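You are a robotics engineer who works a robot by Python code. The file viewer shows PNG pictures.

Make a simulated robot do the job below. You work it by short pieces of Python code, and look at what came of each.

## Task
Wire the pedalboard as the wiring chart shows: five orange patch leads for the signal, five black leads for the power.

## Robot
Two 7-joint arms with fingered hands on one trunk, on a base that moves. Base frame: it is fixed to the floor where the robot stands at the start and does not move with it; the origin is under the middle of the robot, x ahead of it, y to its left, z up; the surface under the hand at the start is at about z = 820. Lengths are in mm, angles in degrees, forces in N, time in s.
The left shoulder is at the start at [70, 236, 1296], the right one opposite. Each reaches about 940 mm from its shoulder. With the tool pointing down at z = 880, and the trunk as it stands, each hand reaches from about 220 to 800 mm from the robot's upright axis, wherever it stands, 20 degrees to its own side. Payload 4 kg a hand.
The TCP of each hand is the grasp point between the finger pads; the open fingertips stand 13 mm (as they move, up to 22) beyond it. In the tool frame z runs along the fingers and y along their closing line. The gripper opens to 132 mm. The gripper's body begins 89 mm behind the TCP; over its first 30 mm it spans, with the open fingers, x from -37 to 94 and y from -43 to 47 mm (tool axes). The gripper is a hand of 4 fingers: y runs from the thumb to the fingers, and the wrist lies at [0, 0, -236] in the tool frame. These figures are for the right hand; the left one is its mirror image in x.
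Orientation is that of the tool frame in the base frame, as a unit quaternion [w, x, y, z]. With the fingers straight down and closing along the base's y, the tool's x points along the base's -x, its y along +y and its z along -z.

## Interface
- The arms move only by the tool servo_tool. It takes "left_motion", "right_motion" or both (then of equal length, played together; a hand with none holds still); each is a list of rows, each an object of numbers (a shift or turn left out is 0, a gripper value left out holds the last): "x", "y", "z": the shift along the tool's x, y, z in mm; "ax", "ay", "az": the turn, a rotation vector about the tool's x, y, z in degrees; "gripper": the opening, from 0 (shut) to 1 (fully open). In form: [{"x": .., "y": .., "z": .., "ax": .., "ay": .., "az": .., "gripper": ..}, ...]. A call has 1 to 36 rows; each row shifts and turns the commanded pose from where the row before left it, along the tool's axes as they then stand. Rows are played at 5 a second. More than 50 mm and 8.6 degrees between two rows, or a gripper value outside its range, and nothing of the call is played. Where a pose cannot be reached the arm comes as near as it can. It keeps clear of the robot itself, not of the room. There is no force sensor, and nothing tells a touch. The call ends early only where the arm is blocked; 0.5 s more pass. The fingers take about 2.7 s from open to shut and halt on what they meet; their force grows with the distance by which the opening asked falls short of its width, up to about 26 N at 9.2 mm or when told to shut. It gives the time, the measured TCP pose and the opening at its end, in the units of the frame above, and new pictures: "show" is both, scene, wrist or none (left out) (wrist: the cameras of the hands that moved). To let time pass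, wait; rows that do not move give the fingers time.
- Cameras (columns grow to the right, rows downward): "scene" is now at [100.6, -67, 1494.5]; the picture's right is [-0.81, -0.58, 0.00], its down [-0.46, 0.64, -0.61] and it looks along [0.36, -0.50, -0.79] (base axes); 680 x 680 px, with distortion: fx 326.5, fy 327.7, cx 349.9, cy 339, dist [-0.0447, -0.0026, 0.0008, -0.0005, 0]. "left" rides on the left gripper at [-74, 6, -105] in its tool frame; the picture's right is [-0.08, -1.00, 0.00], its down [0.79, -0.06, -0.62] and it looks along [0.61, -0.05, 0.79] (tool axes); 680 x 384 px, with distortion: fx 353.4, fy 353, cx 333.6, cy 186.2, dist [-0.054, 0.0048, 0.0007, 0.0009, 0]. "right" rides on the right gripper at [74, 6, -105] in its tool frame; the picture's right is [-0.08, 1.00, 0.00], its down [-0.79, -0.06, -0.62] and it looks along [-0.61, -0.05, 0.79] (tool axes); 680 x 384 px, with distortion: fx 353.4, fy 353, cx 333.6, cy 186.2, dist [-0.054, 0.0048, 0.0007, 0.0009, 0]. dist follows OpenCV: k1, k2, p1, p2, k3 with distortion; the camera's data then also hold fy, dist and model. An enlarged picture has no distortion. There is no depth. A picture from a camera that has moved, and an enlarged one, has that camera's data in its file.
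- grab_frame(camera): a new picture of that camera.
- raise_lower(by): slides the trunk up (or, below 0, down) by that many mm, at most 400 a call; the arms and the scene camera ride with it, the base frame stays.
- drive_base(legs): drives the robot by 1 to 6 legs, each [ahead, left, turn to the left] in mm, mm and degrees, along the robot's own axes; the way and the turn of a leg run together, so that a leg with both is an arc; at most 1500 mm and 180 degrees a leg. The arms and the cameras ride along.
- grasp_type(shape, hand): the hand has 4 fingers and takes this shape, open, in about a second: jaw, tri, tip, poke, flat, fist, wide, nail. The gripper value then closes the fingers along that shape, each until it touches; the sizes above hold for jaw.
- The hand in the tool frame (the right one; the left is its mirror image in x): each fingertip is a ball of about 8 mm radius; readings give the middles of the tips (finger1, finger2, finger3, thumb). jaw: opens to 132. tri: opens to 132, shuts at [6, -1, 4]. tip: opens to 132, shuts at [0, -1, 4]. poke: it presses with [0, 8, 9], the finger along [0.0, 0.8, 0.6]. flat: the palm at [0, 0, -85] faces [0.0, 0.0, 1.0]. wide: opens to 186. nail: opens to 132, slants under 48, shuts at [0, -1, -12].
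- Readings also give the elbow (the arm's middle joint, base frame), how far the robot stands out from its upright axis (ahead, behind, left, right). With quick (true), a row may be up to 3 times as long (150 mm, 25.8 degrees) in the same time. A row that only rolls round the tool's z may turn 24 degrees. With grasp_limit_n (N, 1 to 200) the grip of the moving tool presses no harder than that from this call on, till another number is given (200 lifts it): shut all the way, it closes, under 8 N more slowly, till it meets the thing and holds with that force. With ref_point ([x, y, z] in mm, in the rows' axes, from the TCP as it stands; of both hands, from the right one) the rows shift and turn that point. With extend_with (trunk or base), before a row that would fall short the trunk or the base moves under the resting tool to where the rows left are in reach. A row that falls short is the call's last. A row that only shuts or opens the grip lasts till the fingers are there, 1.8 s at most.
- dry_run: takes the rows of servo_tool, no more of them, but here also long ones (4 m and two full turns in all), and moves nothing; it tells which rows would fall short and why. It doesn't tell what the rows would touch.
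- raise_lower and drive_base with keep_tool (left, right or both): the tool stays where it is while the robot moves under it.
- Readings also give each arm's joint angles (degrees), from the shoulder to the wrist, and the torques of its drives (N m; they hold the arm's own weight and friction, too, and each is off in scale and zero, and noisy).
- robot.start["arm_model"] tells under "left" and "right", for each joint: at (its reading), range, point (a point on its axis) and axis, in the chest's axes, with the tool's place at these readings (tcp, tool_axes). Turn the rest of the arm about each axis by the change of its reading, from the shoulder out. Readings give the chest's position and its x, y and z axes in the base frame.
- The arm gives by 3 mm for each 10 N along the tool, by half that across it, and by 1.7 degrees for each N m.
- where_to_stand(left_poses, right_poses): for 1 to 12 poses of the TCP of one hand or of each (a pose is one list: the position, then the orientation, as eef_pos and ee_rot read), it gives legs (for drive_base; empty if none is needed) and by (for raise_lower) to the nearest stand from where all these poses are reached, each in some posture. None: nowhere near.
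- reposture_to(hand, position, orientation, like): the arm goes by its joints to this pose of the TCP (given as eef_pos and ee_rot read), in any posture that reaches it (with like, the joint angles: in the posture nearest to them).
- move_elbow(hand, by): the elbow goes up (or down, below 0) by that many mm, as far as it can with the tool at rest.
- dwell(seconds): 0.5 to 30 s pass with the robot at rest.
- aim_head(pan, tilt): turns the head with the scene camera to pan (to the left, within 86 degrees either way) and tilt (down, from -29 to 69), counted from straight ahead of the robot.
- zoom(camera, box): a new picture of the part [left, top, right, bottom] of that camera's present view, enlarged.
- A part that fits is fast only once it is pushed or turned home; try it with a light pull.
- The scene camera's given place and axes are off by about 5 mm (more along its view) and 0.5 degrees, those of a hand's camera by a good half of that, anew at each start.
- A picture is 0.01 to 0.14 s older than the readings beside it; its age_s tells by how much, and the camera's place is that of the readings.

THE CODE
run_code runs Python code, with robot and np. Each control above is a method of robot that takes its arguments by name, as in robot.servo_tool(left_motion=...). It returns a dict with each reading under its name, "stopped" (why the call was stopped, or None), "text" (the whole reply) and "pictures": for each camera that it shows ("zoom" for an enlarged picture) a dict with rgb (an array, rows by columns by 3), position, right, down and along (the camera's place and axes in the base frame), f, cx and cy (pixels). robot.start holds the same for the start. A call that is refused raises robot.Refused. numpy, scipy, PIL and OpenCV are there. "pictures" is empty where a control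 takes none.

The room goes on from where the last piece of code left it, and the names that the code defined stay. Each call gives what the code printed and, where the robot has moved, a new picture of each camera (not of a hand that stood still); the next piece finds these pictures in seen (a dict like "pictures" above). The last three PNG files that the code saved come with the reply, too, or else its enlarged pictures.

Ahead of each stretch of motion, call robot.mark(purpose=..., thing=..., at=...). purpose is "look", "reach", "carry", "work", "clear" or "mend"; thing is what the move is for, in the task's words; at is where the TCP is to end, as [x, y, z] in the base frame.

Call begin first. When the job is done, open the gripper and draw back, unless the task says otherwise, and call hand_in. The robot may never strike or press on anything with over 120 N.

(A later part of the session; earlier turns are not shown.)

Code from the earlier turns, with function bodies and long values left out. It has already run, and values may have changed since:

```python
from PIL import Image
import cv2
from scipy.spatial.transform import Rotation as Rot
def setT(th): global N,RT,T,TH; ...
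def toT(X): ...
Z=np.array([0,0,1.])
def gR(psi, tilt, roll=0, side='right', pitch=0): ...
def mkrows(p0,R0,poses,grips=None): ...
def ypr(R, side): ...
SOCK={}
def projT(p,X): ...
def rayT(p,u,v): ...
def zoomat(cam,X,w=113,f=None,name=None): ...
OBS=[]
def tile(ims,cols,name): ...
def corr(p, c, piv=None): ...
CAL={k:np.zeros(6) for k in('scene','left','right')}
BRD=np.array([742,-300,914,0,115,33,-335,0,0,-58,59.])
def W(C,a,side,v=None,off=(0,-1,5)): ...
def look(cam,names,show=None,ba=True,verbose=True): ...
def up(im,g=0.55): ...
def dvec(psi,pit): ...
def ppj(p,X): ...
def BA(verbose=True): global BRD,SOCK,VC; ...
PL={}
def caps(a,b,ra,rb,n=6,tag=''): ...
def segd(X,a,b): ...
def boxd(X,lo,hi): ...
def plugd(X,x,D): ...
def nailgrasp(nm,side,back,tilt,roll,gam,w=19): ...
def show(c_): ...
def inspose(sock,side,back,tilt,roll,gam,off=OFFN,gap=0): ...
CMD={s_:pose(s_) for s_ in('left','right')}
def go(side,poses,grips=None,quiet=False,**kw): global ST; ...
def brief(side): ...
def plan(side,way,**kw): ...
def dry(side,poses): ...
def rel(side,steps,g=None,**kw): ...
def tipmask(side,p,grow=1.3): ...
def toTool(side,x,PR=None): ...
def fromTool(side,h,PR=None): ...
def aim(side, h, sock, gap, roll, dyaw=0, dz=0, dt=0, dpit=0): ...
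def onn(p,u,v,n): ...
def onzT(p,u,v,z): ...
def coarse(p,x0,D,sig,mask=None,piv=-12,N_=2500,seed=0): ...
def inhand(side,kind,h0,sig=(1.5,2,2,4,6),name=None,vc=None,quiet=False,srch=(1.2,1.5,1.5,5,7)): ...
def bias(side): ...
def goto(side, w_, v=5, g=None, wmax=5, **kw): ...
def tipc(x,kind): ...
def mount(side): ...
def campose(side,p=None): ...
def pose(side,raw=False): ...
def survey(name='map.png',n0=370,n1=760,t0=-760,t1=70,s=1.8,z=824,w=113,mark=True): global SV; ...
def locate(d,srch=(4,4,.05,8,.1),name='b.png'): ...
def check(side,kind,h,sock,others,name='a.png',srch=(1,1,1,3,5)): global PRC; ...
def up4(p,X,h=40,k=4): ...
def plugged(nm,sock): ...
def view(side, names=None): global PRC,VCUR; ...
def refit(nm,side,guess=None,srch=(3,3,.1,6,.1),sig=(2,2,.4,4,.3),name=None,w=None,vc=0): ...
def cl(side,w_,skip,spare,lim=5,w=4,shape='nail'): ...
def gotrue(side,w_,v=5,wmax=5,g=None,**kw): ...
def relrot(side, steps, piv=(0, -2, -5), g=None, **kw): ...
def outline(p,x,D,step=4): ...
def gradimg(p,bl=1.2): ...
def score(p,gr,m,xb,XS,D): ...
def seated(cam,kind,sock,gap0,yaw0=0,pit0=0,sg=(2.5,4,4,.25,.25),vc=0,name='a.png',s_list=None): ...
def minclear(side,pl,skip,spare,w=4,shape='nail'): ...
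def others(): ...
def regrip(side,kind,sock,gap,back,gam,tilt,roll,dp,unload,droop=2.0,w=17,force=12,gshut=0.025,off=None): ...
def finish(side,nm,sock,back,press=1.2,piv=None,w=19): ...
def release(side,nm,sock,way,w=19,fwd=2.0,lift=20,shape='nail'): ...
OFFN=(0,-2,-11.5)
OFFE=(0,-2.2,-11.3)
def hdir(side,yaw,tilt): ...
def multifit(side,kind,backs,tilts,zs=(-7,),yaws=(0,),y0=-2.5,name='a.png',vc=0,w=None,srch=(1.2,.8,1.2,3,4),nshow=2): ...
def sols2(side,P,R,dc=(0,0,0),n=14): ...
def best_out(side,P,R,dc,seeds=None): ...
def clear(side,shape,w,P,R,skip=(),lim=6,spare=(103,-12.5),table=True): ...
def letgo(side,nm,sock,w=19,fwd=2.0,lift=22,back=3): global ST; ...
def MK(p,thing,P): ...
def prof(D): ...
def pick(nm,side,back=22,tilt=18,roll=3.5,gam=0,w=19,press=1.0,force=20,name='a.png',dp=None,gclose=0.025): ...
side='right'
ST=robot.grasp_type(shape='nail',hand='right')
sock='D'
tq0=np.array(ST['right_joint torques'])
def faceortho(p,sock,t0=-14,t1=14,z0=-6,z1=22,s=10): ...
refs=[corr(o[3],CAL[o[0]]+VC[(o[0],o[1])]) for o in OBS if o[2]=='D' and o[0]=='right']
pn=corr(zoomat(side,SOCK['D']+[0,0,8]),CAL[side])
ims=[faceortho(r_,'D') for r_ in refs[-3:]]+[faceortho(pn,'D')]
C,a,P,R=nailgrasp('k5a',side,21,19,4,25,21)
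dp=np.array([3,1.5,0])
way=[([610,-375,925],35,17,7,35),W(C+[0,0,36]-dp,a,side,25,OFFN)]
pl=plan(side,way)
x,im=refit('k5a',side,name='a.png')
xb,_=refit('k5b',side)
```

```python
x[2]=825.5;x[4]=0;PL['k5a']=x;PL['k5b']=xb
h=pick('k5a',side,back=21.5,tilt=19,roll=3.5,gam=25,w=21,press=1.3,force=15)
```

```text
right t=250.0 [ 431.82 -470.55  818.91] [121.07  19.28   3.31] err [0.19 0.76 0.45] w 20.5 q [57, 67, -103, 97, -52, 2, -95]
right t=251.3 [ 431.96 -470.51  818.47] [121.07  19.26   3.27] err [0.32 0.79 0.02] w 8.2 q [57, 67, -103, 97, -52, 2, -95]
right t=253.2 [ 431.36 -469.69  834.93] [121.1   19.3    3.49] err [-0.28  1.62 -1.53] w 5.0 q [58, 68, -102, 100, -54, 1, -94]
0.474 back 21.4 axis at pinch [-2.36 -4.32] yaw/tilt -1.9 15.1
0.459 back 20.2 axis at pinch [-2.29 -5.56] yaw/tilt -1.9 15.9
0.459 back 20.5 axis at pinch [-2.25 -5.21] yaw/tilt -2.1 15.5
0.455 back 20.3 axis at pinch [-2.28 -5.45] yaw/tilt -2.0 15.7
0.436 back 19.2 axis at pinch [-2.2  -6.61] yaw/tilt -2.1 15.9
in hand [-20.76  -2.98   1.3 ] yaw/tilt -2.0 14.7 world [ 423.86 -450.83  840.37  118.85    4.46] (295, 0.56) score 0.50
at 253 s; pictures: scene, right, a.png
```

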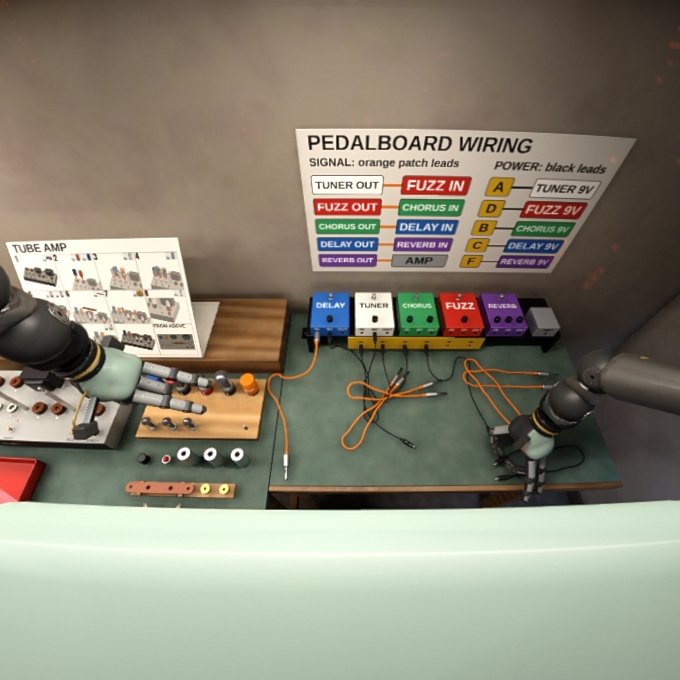

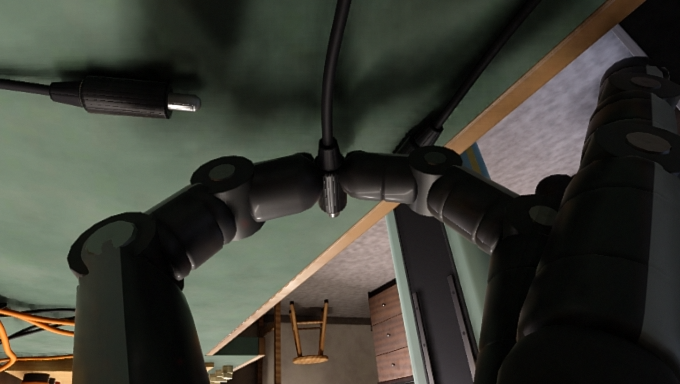

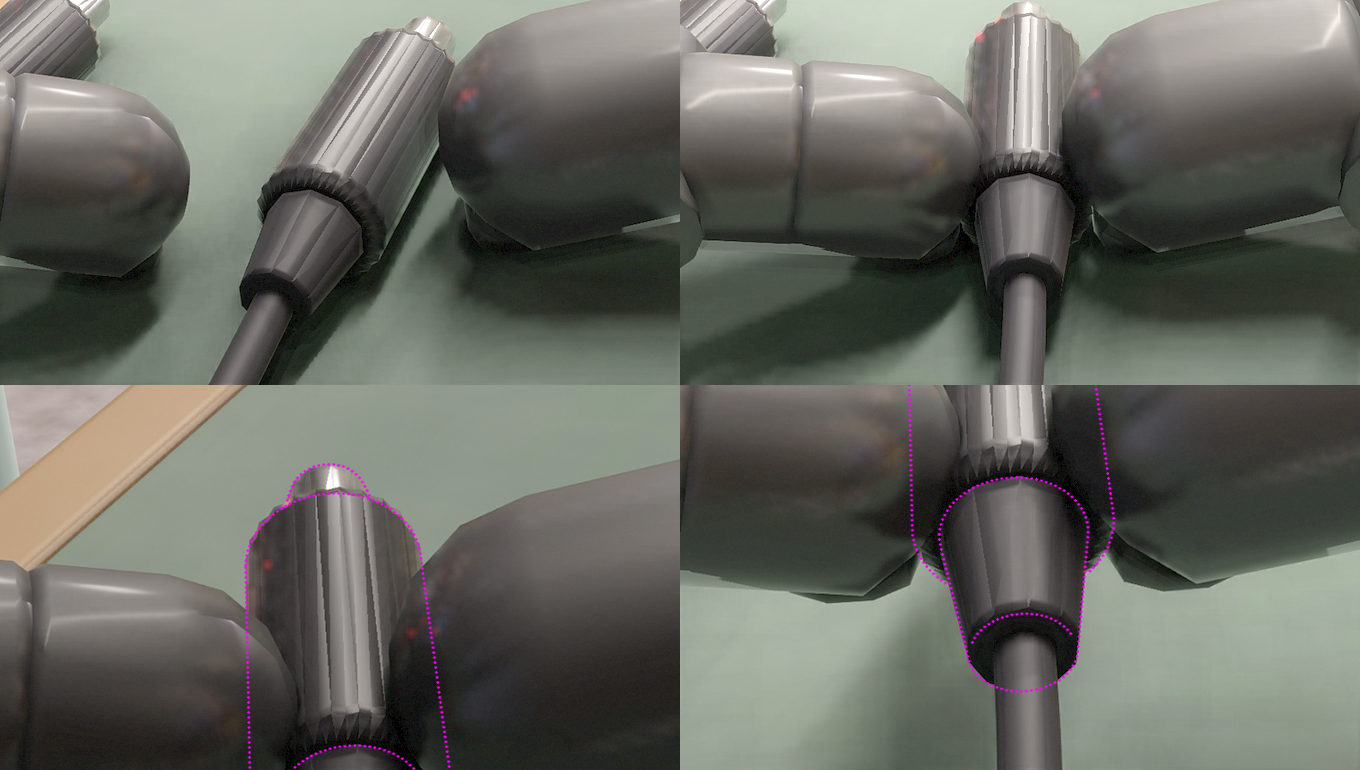

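```python
sock='F';w1=aim(side,h,sock,20,8,dyaw=3);print(w1)
print(cl(side,aim(side,h,sock,5.5,8,dyaw=3),['k5a'],(85,0),lim=10))
dp=np.array([-.2,1.1,.5])
pl=plan(side,[([455,-440,900],108,17,4,30),([560,-405,1000],62,15,6,35),([635,-425,965],25,15,7,35),([668,-444,880],8,15,8,30),(w1[0]-dp,*w1[1:],15)])
print(len(pl),dry(side,pl),minclear(side,pl,['k5a'],(85,0)))
MK('carry','black lead to socket F',aim(side,h,sock,0,8)[0])
go(side,pl)
h,x=check(side,'k',h,sock,others(),srch=(.7,.5,.7,2,3));print(CAL['right'])
```

```text
(array([ 695.85, -446.22,  859.13]), np.float64(4.705461531312765), np.float64(14.97693568502906), 8)
{'front/supply': 3.4, 'front/plate': 7.0, 'front/pedals': 8.4}
20 every row is in reach [19.2, 30, 30, 30, 30, 30, 30, 30, 30, 30, 30, 30, 30, 30, 30, 30, 30, 30, 25.0, 17.7]
right t=257.7 [ 696.11 -446.3   858.39] [ 5.   15.38  8.36] err [ 0.06  1.02 -0.24] w 2.1 q [60, 53, -89, 80, -46, -10, 16]
h [-20.25  -2.67   0.38] yaw/tilt -1.6 11.7 | tip [-11.42   0.14   0.44] front [-20.58  -0.35  -0.1 ] yaw,pitch 3.1 3.4 obs 2 true-cmd [-0.03  0.58 -0.48]
[-0.82  3.61  6.36  0.03 -0.15 -0.1 ]
at 258 s; pictures: scene, right, a.png
```

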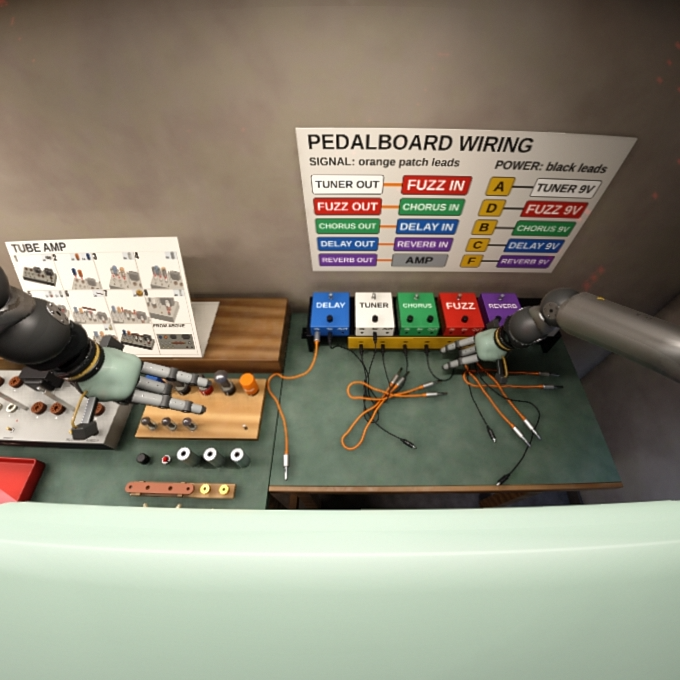

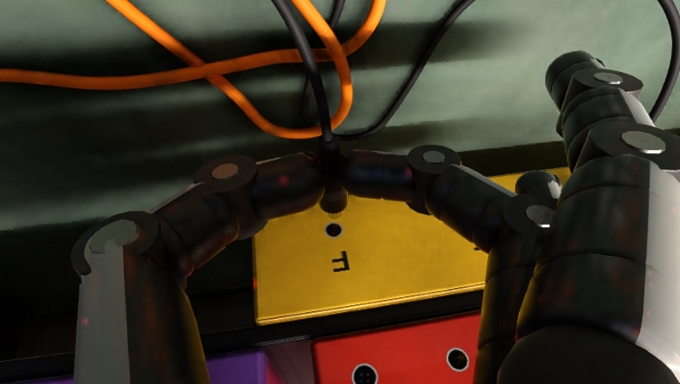

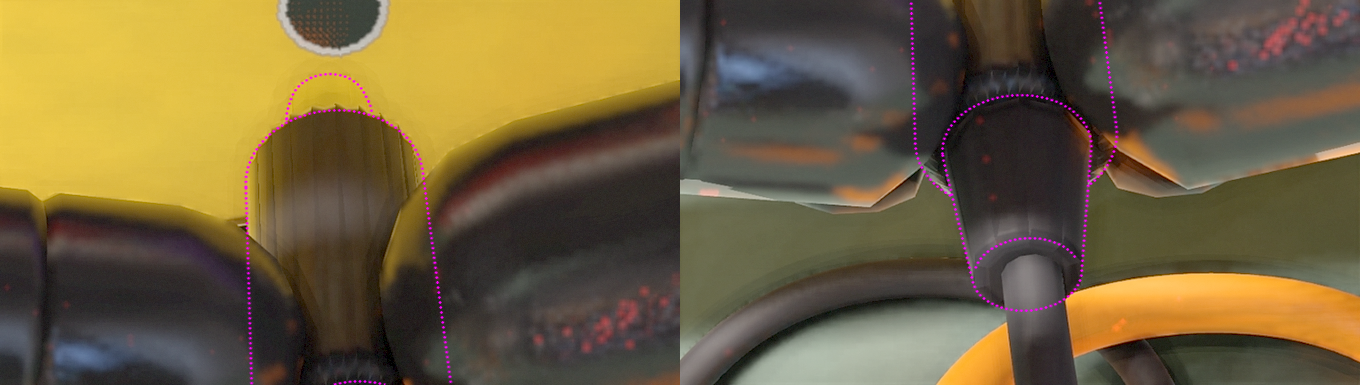

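```python
MK('work','black plug into socket F',aim(side,h,sock,0,8)[0]);tq0=np.array(ST['right_joint torques'])
def slide(side,h,sock,gaps,roll,dyaw=0,dpit=0,dz=None,dt=0,**kw):
    # rows that take the barrel's front through the given gaps, the pin's axis through the mouth; bias from the last view
    dp=PRC[0]-CMD[side][0];dr=Rot.from_matrix(PRC[1]@CMD[side][1].T).inv().as_matrix();ps=[]
    for i,g in enumerate(gaps):
        gg=min(g,9.2 if g<25 and h[2:]==('k',) else g)
        w_=aim(side,h[:2],sock,g,roll,dyaw=dyaw,dpit=dpit,dt=dt-gg*np.sin(np.radians(dyaw)),dz=(dz[i] if dz else 0)-gg*np.sin(np.radians(dpit)))
        ps.append((w_[0]-dp,dr@gR(*w_[1:4],side)))
    go(side,ps,**kw)
slide(side,h+('k',),sock,[17,13,10.5,8.5,6.2,4.0],8,dyaw=3,dpit=1.5,dz=[0,.1,.2,.3,.4,.8])
print('push',np.array(ST['right_joint torques'])-tq0)
dp=view(side);x,y,im=seated(side,'k',sock,5.5,3,2,sg=(1.5,2,2,.25,.25),vc=VCUR)
```

```text
right t=259.4 [ 709.84 -446.94  859.09] [ 4.27 13.21  8.07] err [-2.66  0.33 -0.96] w 2.3 q [61, 50, -88, 74, -50, -8, 16]
push [ 3.05 -1.31  0.88 -0.67  1.12 -0.18 -0.01]
obs 2 true-cmd [-2.32  0.19 -1.31]
F gap 6.79 yaw 2.9 pitch 3.2 off [-0.01 -0.08] score 0.20
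at 259 s; pictures: scene, right, a.png
```

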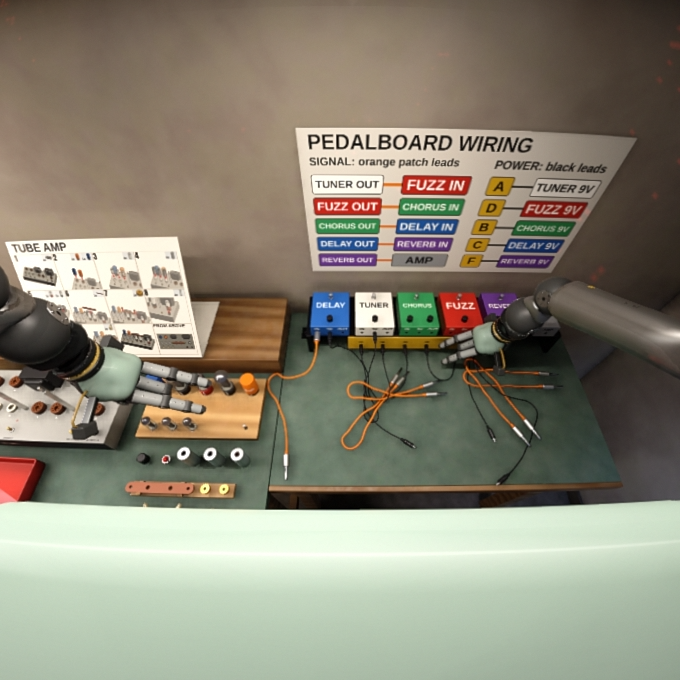

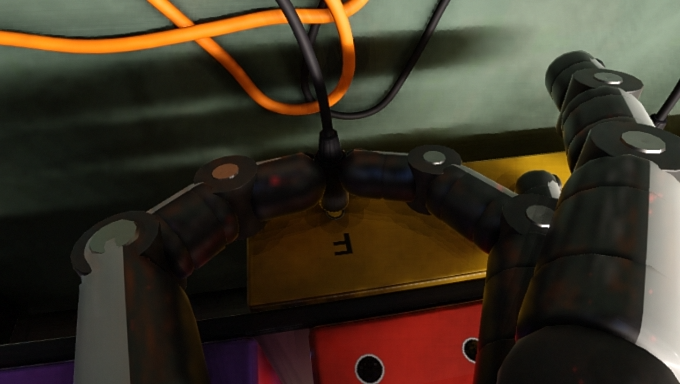

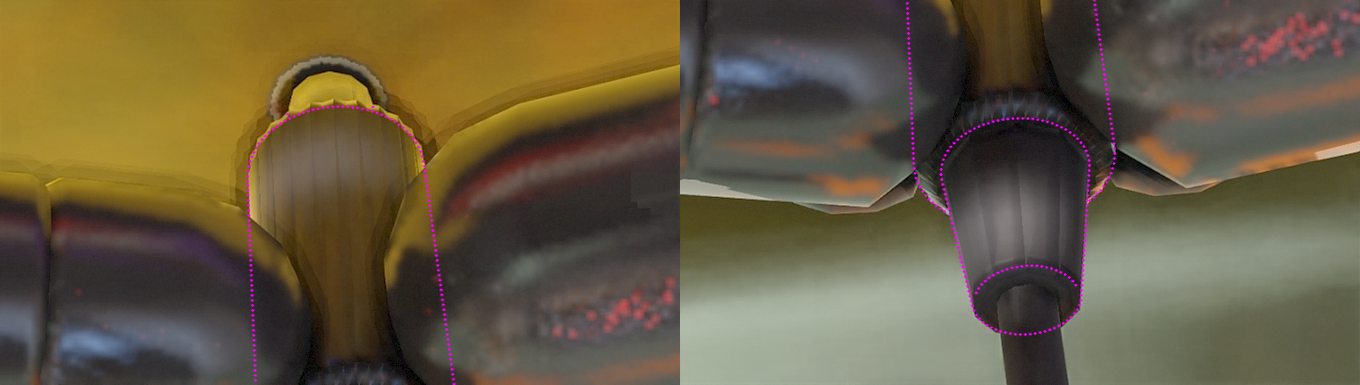

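```python
rel(side,[(1,.8,1.2),(1.5,.3,.7)])
print('push',np.array(ST['right_joint torques'])-tq0)
dp=view(side);x,y,im=seated(side,'k',sock,5,2,2,sg=(1.5,2,2,.25,.25),vc=VCUR);print(cl(side,(PRC[0],*ypr(PRC[1],side)),['k5a'],(88,-1),lim=8))
```

```text
right t=260.0 [ 711.2  -447.84  860.34] [ 4.18 13.07  7.92] err [-3.8  -1.68 -1.61] w 1.7 q [62, 49, -88, 74, -50, -8, 16]
push [ 5.79 -2.24  2.34 -0.42  1.94 -0.19  0.07]
obs 2 true-cmd [-4.09 -0.85 -2.1 ]
F gap 6.02 yaw 2.7 pitch 1.5 off [-0.03 -0.  ] score 0.20
{'front/supply': 2.4, 'front/plate': 5.2, 'front/pedals': 6.2}
at 260 s; pictures: scene, a.png
```

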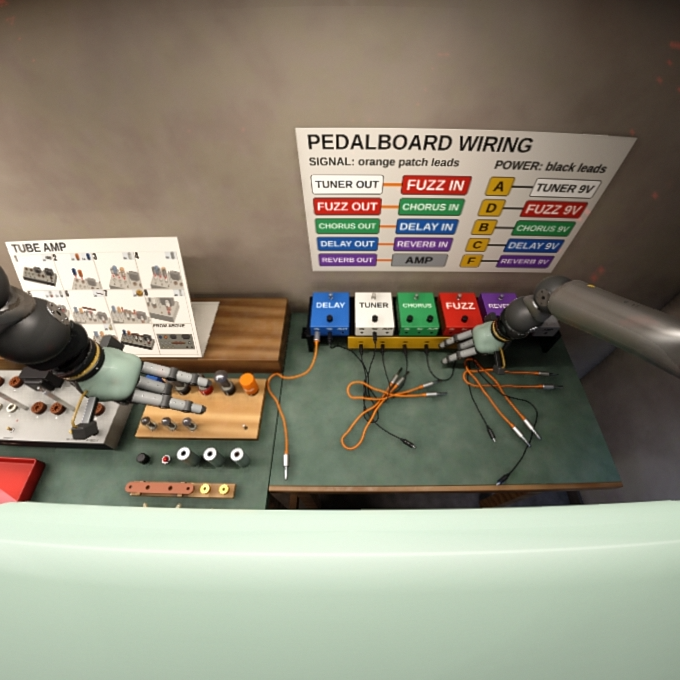

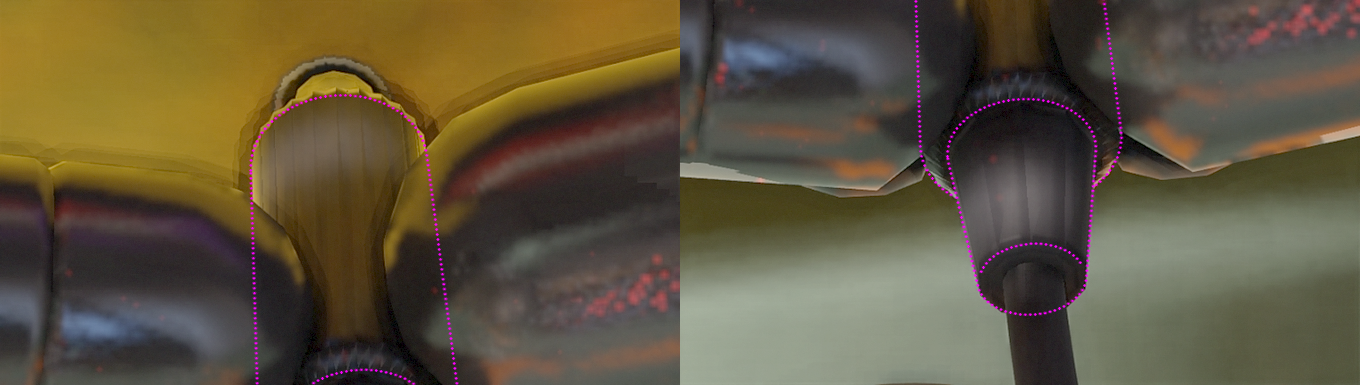

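```python
def shift(side,kind,sock,gap,back,gam,tilt,roll,dp,unload,droop=0.5,w=17):
    global ST
    sg=1 if side=='right' else -1;P,R=CMD[side];P1=P+np.array(unload,float)
    Cg=SOCK[sock]-(gap+back)*dvec(BRD[3],0)-[0,0,droop];a=(BRD[3]+sg*gam,tilt,sg*roll)
    pl=plan(side,[W(Cg-dp,a,side,6,OFFE)],wmax=4,start=(P1,R))
    rows=mkrows(P,R,[(P1,R)],[(w-7)/132])+[dict(gripper=w/132)]+mkrows(P1,R,pl)
    ST=robot.servo_tool(**{side+'_motion':rows});CMD[side]=pl[-1]
    if ST['stopped']:print('!!',ST['stopped']);raise RuntimeError
    brief(side);dp=view(side);P,R=PRC;pin=P+R@np.array(OFFE)
    x,y,im=seated(side,kind,sock,gap,0,1.5,sg=(1.2,2.5,2.5,.25,.25),vc=VCUR,s_list=(-6,-24) if kind=='k' else (-4,-30))
    e=x[:3]-back*dvec(x[3],x[4])-pin;print('pinch',pin-SOCK[sock],'tail - pinch',e);return x,y,e
x,y,e=shift(side,'k',sock,5.5,27.0,6,15,8,np.array([0.3,.7,0.]),(-3.5,0,-1.2),droop=0.5)
```

```text
right t=262.1 [ 705.15 -444.46  849.91] [ 5.36 14.88  8.25] err [-1.04  0.28 -1.89] w 16.8 q [60, 51, -88, 76, -46, -9, 15]
obs 0 true-cmd [-1.04  0.28 -1.89]
F gap 6.41 yaw 0.3 pitch 3.8 off [-0.48 -0.35] score 0.43
pinch [-33.84  -0.28  -2.4 ] tail - pinch [ 0.51 -0.18 -0.21]
at 262 s; pictures: scene, right, a.png
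```

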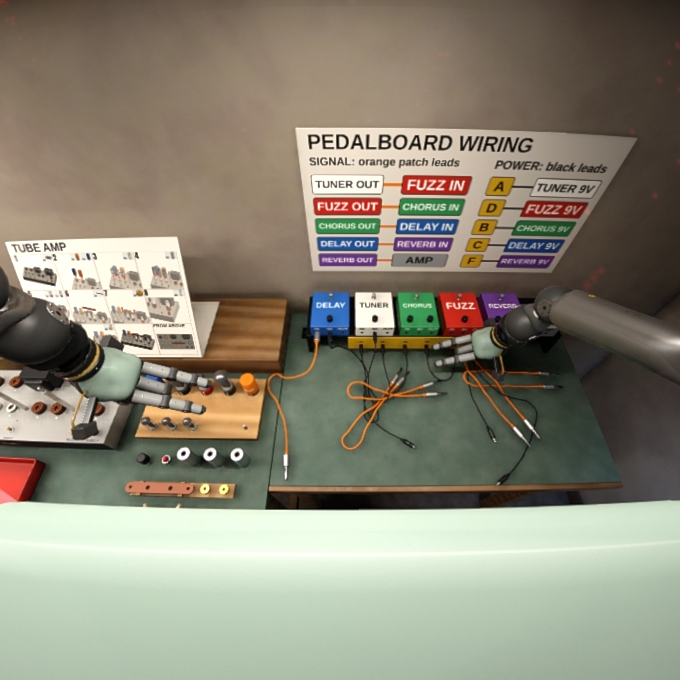

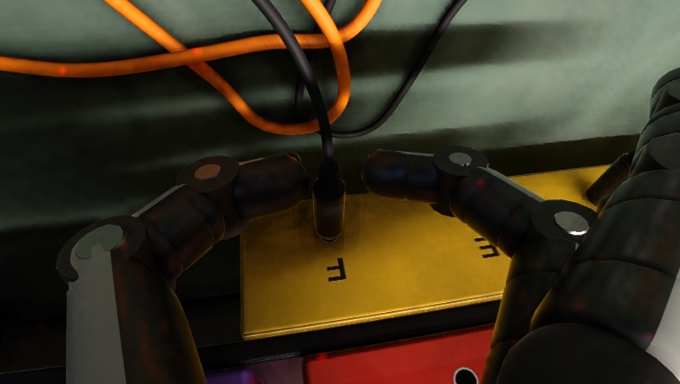

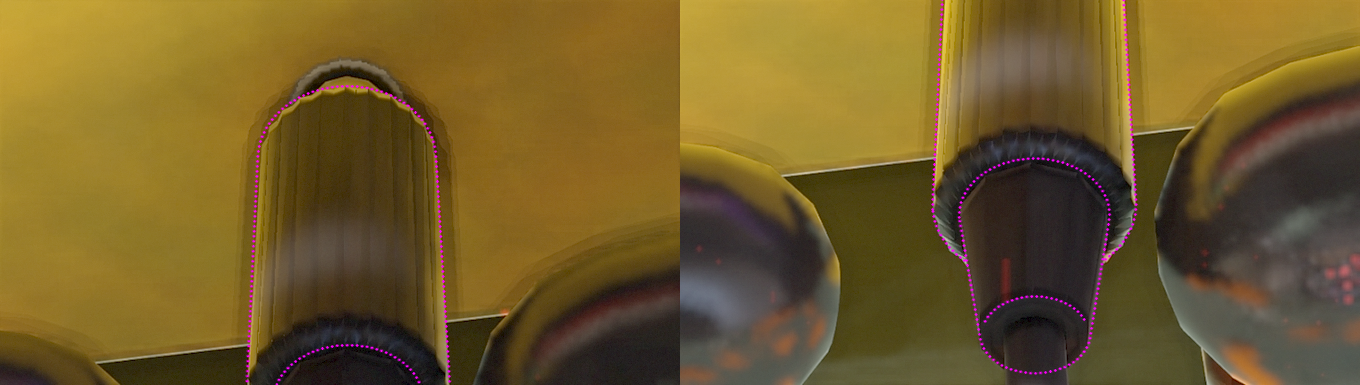

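```python
REFS={}
for s in SOCK:
    c_=[o for o in OBS if o[2]==s and o[0]=='scene' and o[1]==2] or [o for o in OBS if o[2]==s and o[0]=='scene']
    if c_:o=c_[0];REFS[s]=(o[3],o[1])
print(list(REFS))
def labelreg(side,sock,vc,show=None):
    p0,v0=REFS[sock];p0=corr(p0,CAL['scene']+VC[('scene',v0)])
    # the reference is centred on its own ring
    hw=8 if len(sock)==1 else 12;z0,z1=(8.5,21) if len(sock)==1 else (6,19)
    ref=faceortho(p0,sock,-hw,hw,z0,z1);cal=CAL[side]+vc;f=corr(robot.grab_frame(camera=side)['pictures'][side],cal)
    pn=corr(zoomat(side,SOCK[sock]+[0,0,13],150,f),cal);cur=faceortho(pn,sock,-hw-3.5,hw+3.5,z0-3.5,z1+3.5)
    g=lambda i,s:cv2.GaussianBlur(np.log(i.astype(np.float32).sum(2)+20),(0,0),s)
    a_=g(ref,2)-g(ref,25);b_=g(cur,3.5)-g(cur,25);M=cv2.matchTemplate(b_,a_,cv2.TM_CCOEFF_NORMED);_,mx,_,(u,v)=cv2.minMaxLoc(M)
    dt,dz=-(u-35)/10,-(v-35)/10   # where the label seems to be, minus where it is
    if show:tile([ref,cur],2,show)
    Rc_=RT.T@np.stack([f['right'],f['down'],f['along']],1);ray_=SOCK[sock]+[0,0,13]-toT(f['position']);ray_/=np.linalg.norm(ray_)
    e=-(dt*dvec(BRD[3]+90,0)+dz*Z);e=e-ray_*(e@ray_)
    return vc+np.r_[Rc_.T@e,0,0,0],mx,(dt,dz)
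def view2(side,sock):
    global PRC,VCUR
    v=look(side,[s for s in others() if s!=sock],verbose=False);n=sum(o[1]==v for o in OBS);VCUR=VC.get((side,v),np.zeros(6))
    vc,mx,d=labelreg(side,sock,VCUR)
    if mx>.6 and (n<2 or np.hypot(*d)<.8):VCUR=vc if n<2 else (vc+VCUR)/2
    PRC=campose(side,corr(robot.grab_frame(camera=side)['pictures'][side],VCUR));print('obs',n,'label %.2f'%mx,d,'true-cmd',PRC[0]-CMD[side][0]);return PRC[0]-CMD[side][0]
print(labelreg(side,'F',np.zeros(6),'b.png'))
dp=view2(side,'F');P,R=PRC;pin=P+R@np.array(OFFE)
x,y,im=seated(side,'k',sock,5.3,0,1.5,sg=(1.2,2.5,2.5,.25,.25),vc=VCUR,s_list=(-6,-24));print('pinch',pin-SOCK[sock],'tail - pinch',x[:3]-27*dvec(x[3],x[4])-pin)
```

```text
['delay_in', 'delay_9v', 'delay_out', 'tuner_in', 'tuner_9v', 'tuner_out', 'chorus_in', 'chorus_9v', 'chorus_out', 'fuzz_in', 'fuzz_9v', 'fuzz_out', 'reverb_in', 'reverb_9v', 'reverb_out', 'amp', 'A', 'B', 'C', 'D', 'E', 'F']
(array([ 0.64,  1.26, -0.3 ,  0.  ,  0.  ,  0.  ]), 0.9276584386825562, (-0.4, -1.5))
obs 0 label 0.93 (-0.4, -1.5) true-cmd [-0.52  0.73 -0.63]
F gap 5.51 yaw 0.1 pitch 2.7 off [-0.03 -0.15] score 0.50
pinch [-33.31   0.16  -1.14] tail - pinch [ 0.84 -0.09 -0.58]
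at 262 s; pictures: b.png, a.png
```

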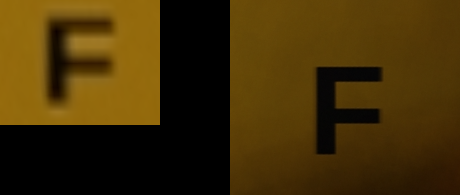

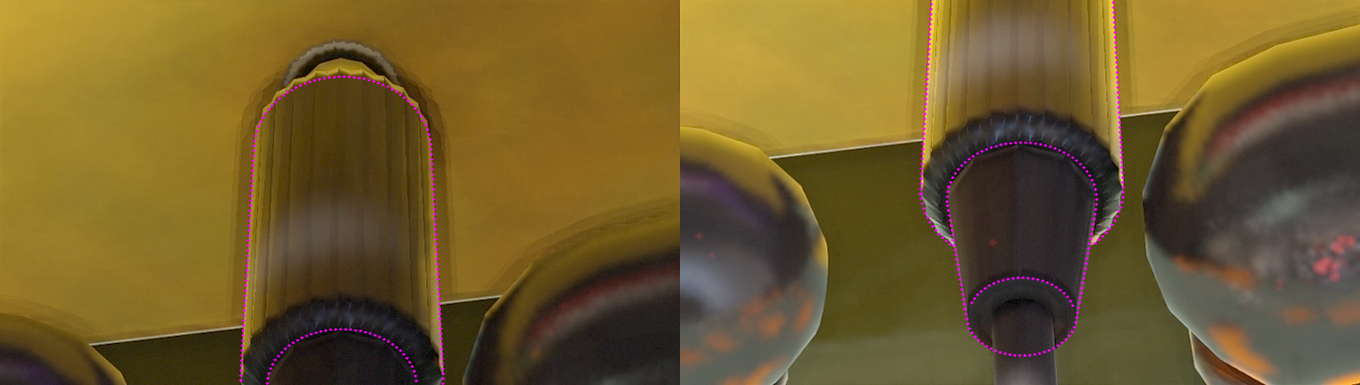

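```python
def grippush(side,e,steps,force=14):
    global ST
    P,R=CMD[side];P1=P+np.array(e,float);ps=[];p=P1
    for s_ in steps:p=p+np.array(s_,float);ps.append((p,R))
    rows=mkrows(P,R,[(P1,R)],[10/132])+[dict(gripper=0.0)]+mkrows(P1,R,ps)
    ST=robot.servo_tool(**{side+'_motion':rows},grasp_limit_n=force);CMD[side]=ps[-1]
    if ST['stopped']:print('!!',ST['stopped']);raise RuntimeError
    brief(side);print('push',np.array(ST[side+'_joint torques'])-tq0)
def state(side,kind,sock,gap=0,sg=(1.5,1.3,1.3,.25,.25),name='a.png'):
    dp=view2(side,sock);P,R=PRC;print('pinch',P+R@np.array(OFFE)-SOCK[sock])
    return seated(side,kind,sock,gap,0,0,sg=sg,vc=VCUR,s_list=(-6,-24) if kind=='k' else (-4,-30),name=name)
grippush(side,(.7,0,-.3),[(1.5,0,1.2),(2.5,0,.8),(2.5,0,.4),(2.5,0,.4),(1.5,0,.4)])
x,y,im=state(side,'k',sock)
```

```text
right t=264.2 [ 713.95 -444.9   851.03] [ 5.53 15.01  8.24] err [-3.45 -0.16 -3.66] w 5.9 q [60, 50, -88, 75, -47, -9, 14]
push [ 4.83 -2.4   2.47 -0.87  2.4  -0.29 -0.02]
obs 1 label 0.93 (0.4, 0.2) true-cmd [-3.63  0.43 -2.68]
pinch [-25.27  -0.13  -0.28]
F gap -1.02 yaw -2.8 pitch 0.2 off [0.32 0.09] score 0.19
at 264 s; pictures: scene, right, a.png
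```

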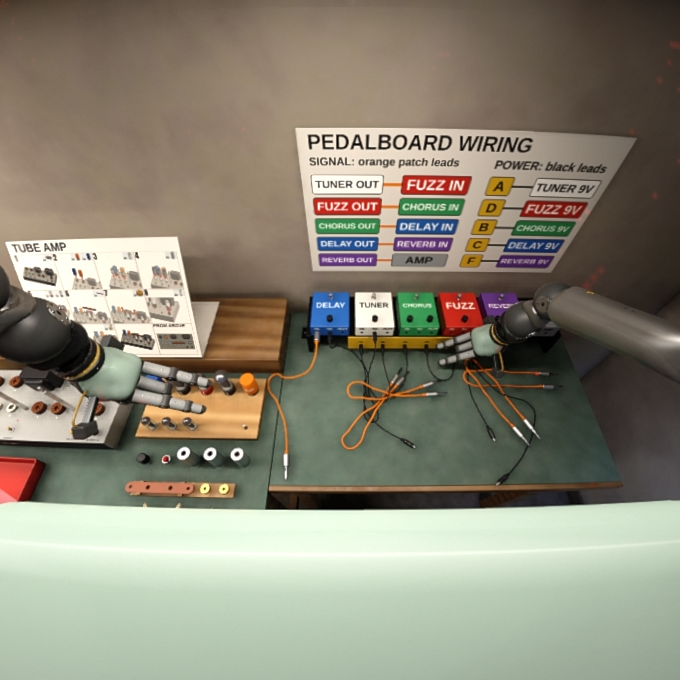

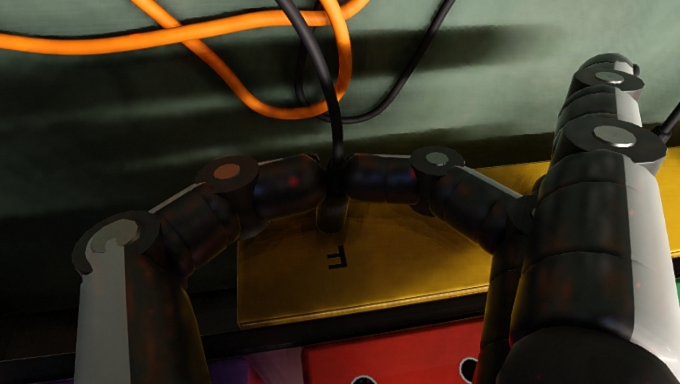

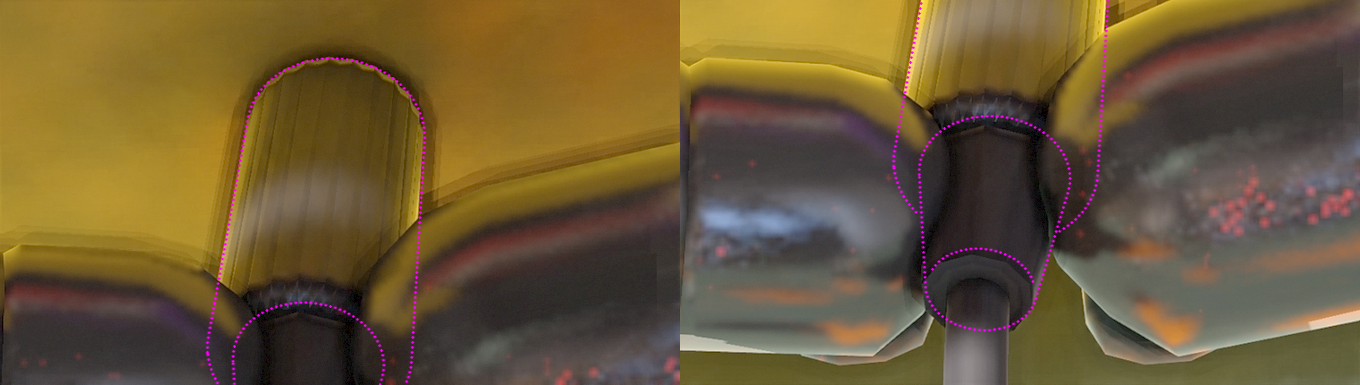

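```python
rel(side,[(-2.8,0,-1.2),(-2.8,0,-1.2)]);print('pull',np.array(ST['right_joint torques'])-tq0)
x,y,im=state(side,'k',sock,name=None)
survey('map.png',370,760,-760,130,1.6)
survey('b.png',500,740,-400,-70,3.6)
```

```text
right t=264.9 [ 711.32 -445.6   851.05] [ 5.49 15.25  8.24] err [-0.48 -0.86 -1.24] w 5.5 q [60, 50, -88, 75, -46, -9, 14]
pull [ 0.52 -1.26  0.21  0.51  0.64 -0.01 -0.04]
obs 0 label 0.92 (-0.7, -0.9) true-cmd [-0.19 -0.13 -0.48]
pinch [-27.47  -0.68  -0.48]
F gap -0.21 yaw -0.9 pitch -2.4 off [ 0.17 -0.01] score 0.25
at 265 s; pictures: scene, map.png, b.png
```

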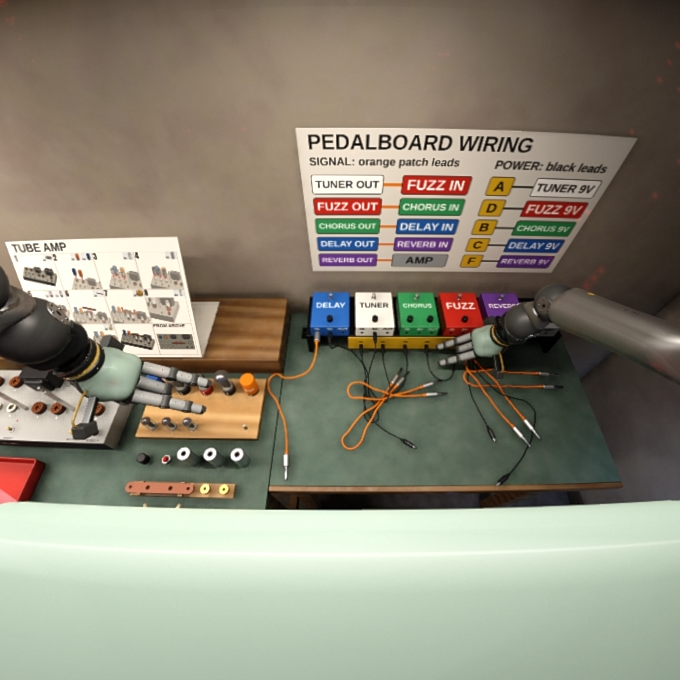

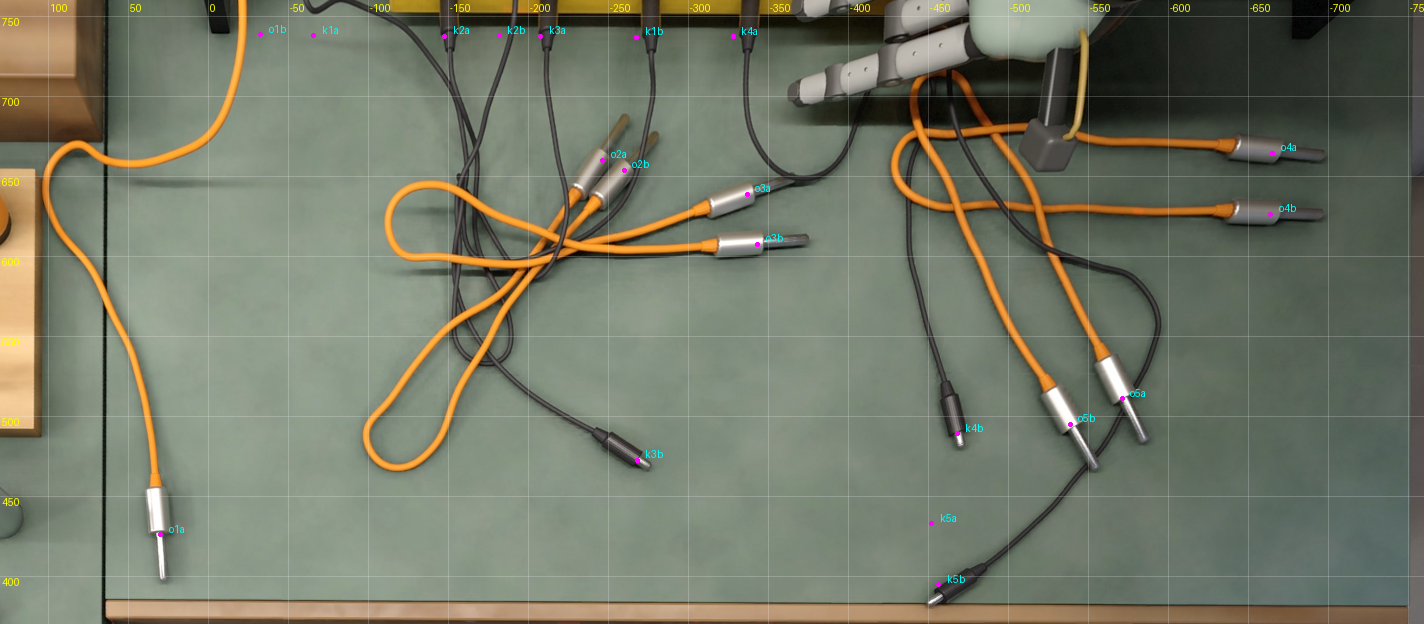

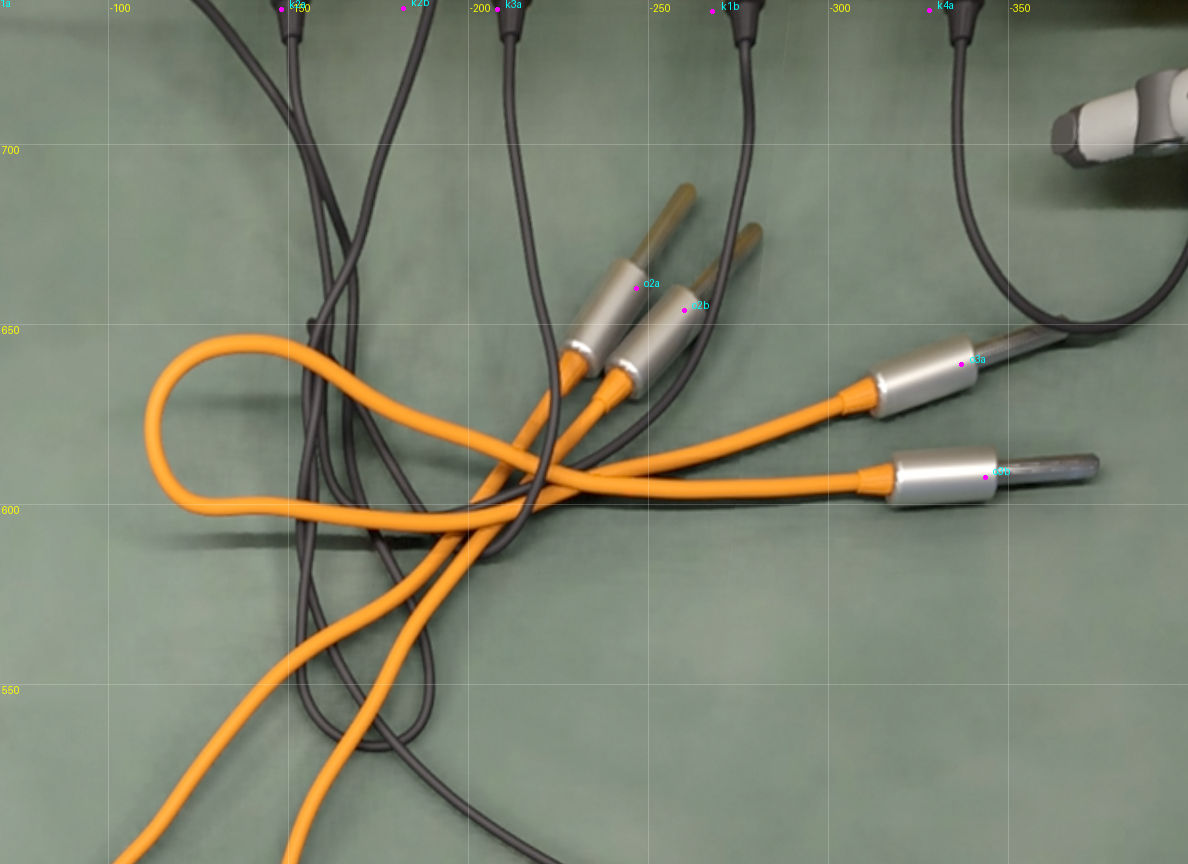

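```python
fl_=robot.grab_frame(camera='left')['pictures']['left'];print(projT(corr(fl_,CAL['left']),np.array([[650,-245,827],[610,-220,827],[620,-330,827]])))
fr_=robot.grab_frame(camera='right')['pictures']['right'];print(projT(corr(fr_,CAL['right']),np.array([[650,-245,827],[610,-220,827],[620,-330,827]])))
ps_=corr(zoomat('scene',np.array([655,-245,830]),70),CAL['scene']);Image.fromarray(ps_['rgb']).save('a.png')
```

```text
[[-12.47 100.89]
 [-12.15  75.01]
 [-80.51  75.36]]
[[ 878.69  -59.94]
 [1221.22 -276.19]
 [ 782.5  -200.11]]
at 265 s; pictures: a.png
```

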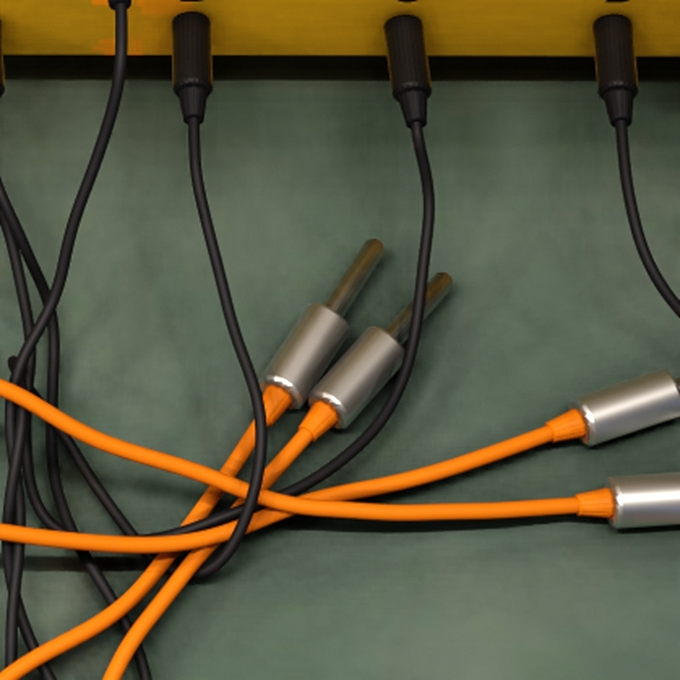

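```python
locate({'o3a':None,'o3b':None,'o2a':(660,-246,-33),'o2b':None,'k3b':None},srch=(2,2,.05,3,.1))
letgo(side,'k5a','F',w=17,fwd=0.5,lift=20,back=8)
TT=np.array([0,-70,4.]);aP=(115,4,16)
def WT(X,a=aP,v=None): return (np.array(X,float)-gR(*a,side)@TT,*a)+((v,) if v else ())
e1=np.array([622,-339,831.5])
way=[([630,-420,935],45,12,10,35),WT(e1+[0,0,38],v=25)]
pl=plan(side,way);print(len(pl),dry(side,pl))
MK('reach','orange plugs in the heap',WT(e1)[0]);go(side,pl,[120/132]*len(pl));print(ST['right_fingertips'])
f=robot.grab_frame(camera=side)['pictures'][side];Image.fromarray(up(f['rgb'],.7)).save('a.png')
```

```text
o3a [ 638.82 -337.89  827.01  -70.72    0.03] (90, 0.42) 0.76
o3b [ 607.6  -344.37  827.02  -85.98   -0.03] (95, 0.08) 0.83
o2a [ 661.8  -244.88  826.99  -33.13    0.02] (86, 0.46) 0.70
o2b [ 653.82 -260.55  827.01  -41.65    0.02] (86, 0.49) 0.70
k3b [ 472.75 -268.13  825.57 -122.66    0.03] (73, 0.44) 0.74
right t=267.0 [ 699.45 -448.34  870.36] [ 5.43 15.25  8.3 ] err [ 0.03 -0.4  -1.07] w 16.9 q [60, 54, -87, 81, -48, -10, 16]
15 every row is in reach
right t=270.5 [ 561.08 -366.34  891.77] [115.07   4.3   15.85] err [-1.05  0.88 -0.86] w 119.8 q [81, 35, -116, 88, -71, 5, -62]
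[[22.8, 102.1, -11.6], [0.3, 67.9, 4.8], [-22.6, 101.8, -12.3], [-0.7, -69.6, 4.0]]
at 271 s; pictures: scene, right, b.png, a.png
```

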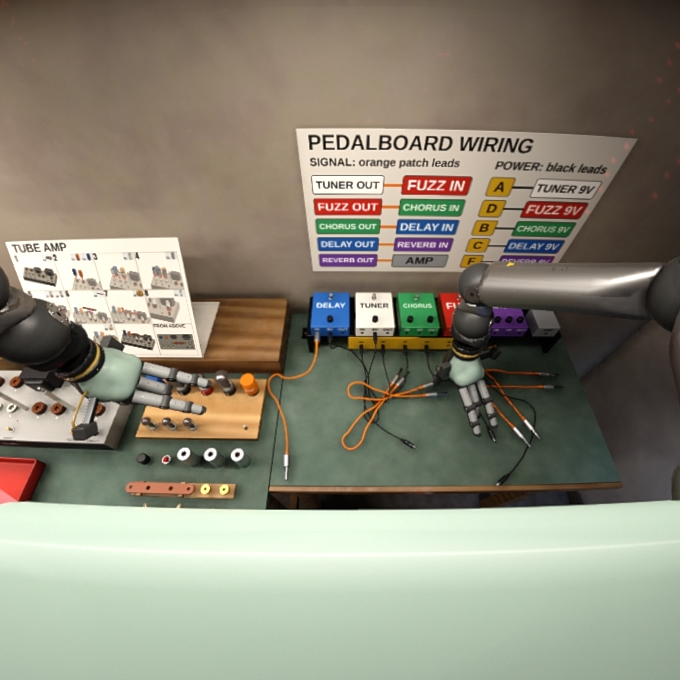

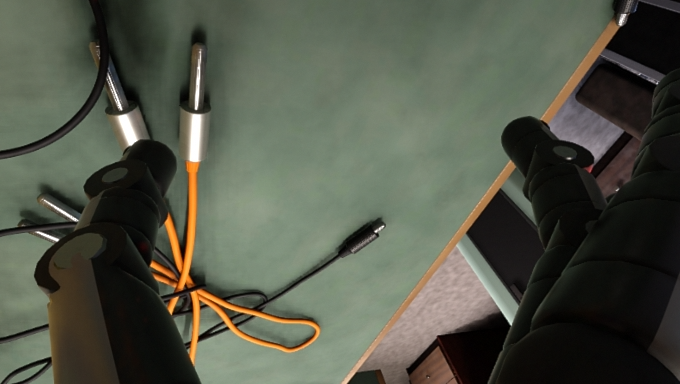

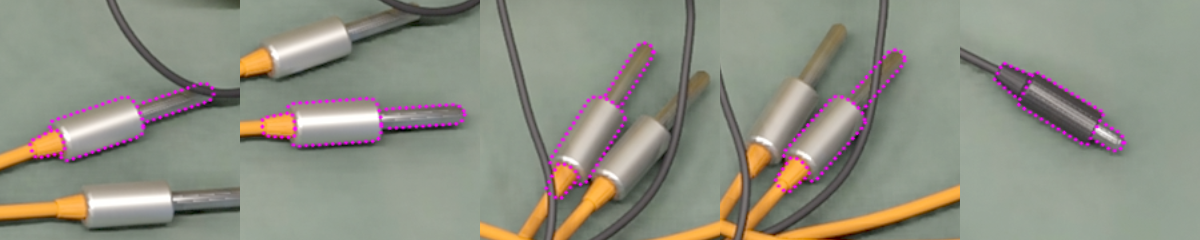

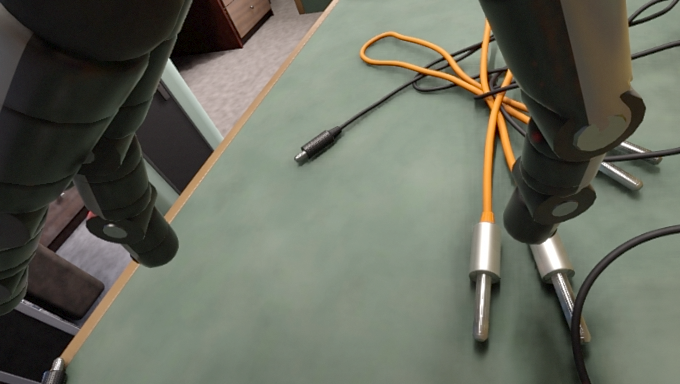

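```python
P,R=pose(side);fc=corr(f,CAL[side])
for uv in ((110,177),(78,248),(152,165)):
    o,r_=rayT(fc,*uv);ot=R.T@(o-P);rt_=R.T@r_;xx=9 if uv[0]<150 else 0;print(ot+rt_*(xx-ot[0])/rt_[0])
x,im=refit('o3b',side);off=x[:3]-PL['o3b'][:3];off[2]=0;print(off)
dp=pose(side)[0]-CMD[side][0];sh_=off-dp*[1,1,.5]
MK('work','orange plugs in the heap',WT([541,-311,831.5])[0])
H=np.array([608,-225]);arc=lambda r_,an,z_=831.5:np.r_[H+r_*np.array([np.cos(np.radians(an)),np.sin(np.radians(an))]),z_]
e2=np.array([652,-321,831.5])
way=[WT(e1+sh_+[0,0,10],v=14),WT(e1+sh_,v=7),WT(arc(112,-92)+sh_,v=10),WT(arc(111,-110)+sh_,v=16),WT(arc(111,-128)+sh_,v=14)]
pl=plan(side,way);pl+=plan(side,[WT(arc(111,-124,858)+sh_,v=15),WT(e2+sh_+[-8,0,30],v=35)],start=pl[-1])
print(len(pl),dry(side,pl));go(side,pl)
survey('map.png',430,740,-470,-70,2.4,mark=False)
```

```text
[  9.   -70.14 -15.73]
[  9.   -62.77 -45.69]
[  0.   -68.15   3.62]
o3b [ 605.19 -343.77  826.27  -86.18    0.04] moved [-2.41  0.6  -0.76 -0.2   0.07] (238, 0.5) 0.61
[-2.41  0.6   0.  ]
17 every row is in reach
right t=274.4 [ 583.58 -349.2   883.77] [115.04   4.34  15.95] err [ 0.81  0.31 -1.29] w 120.4 q [80, 30, -115, 81, -71, 7, -64]
at 274 s; pictures: scene, right, map.png
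```

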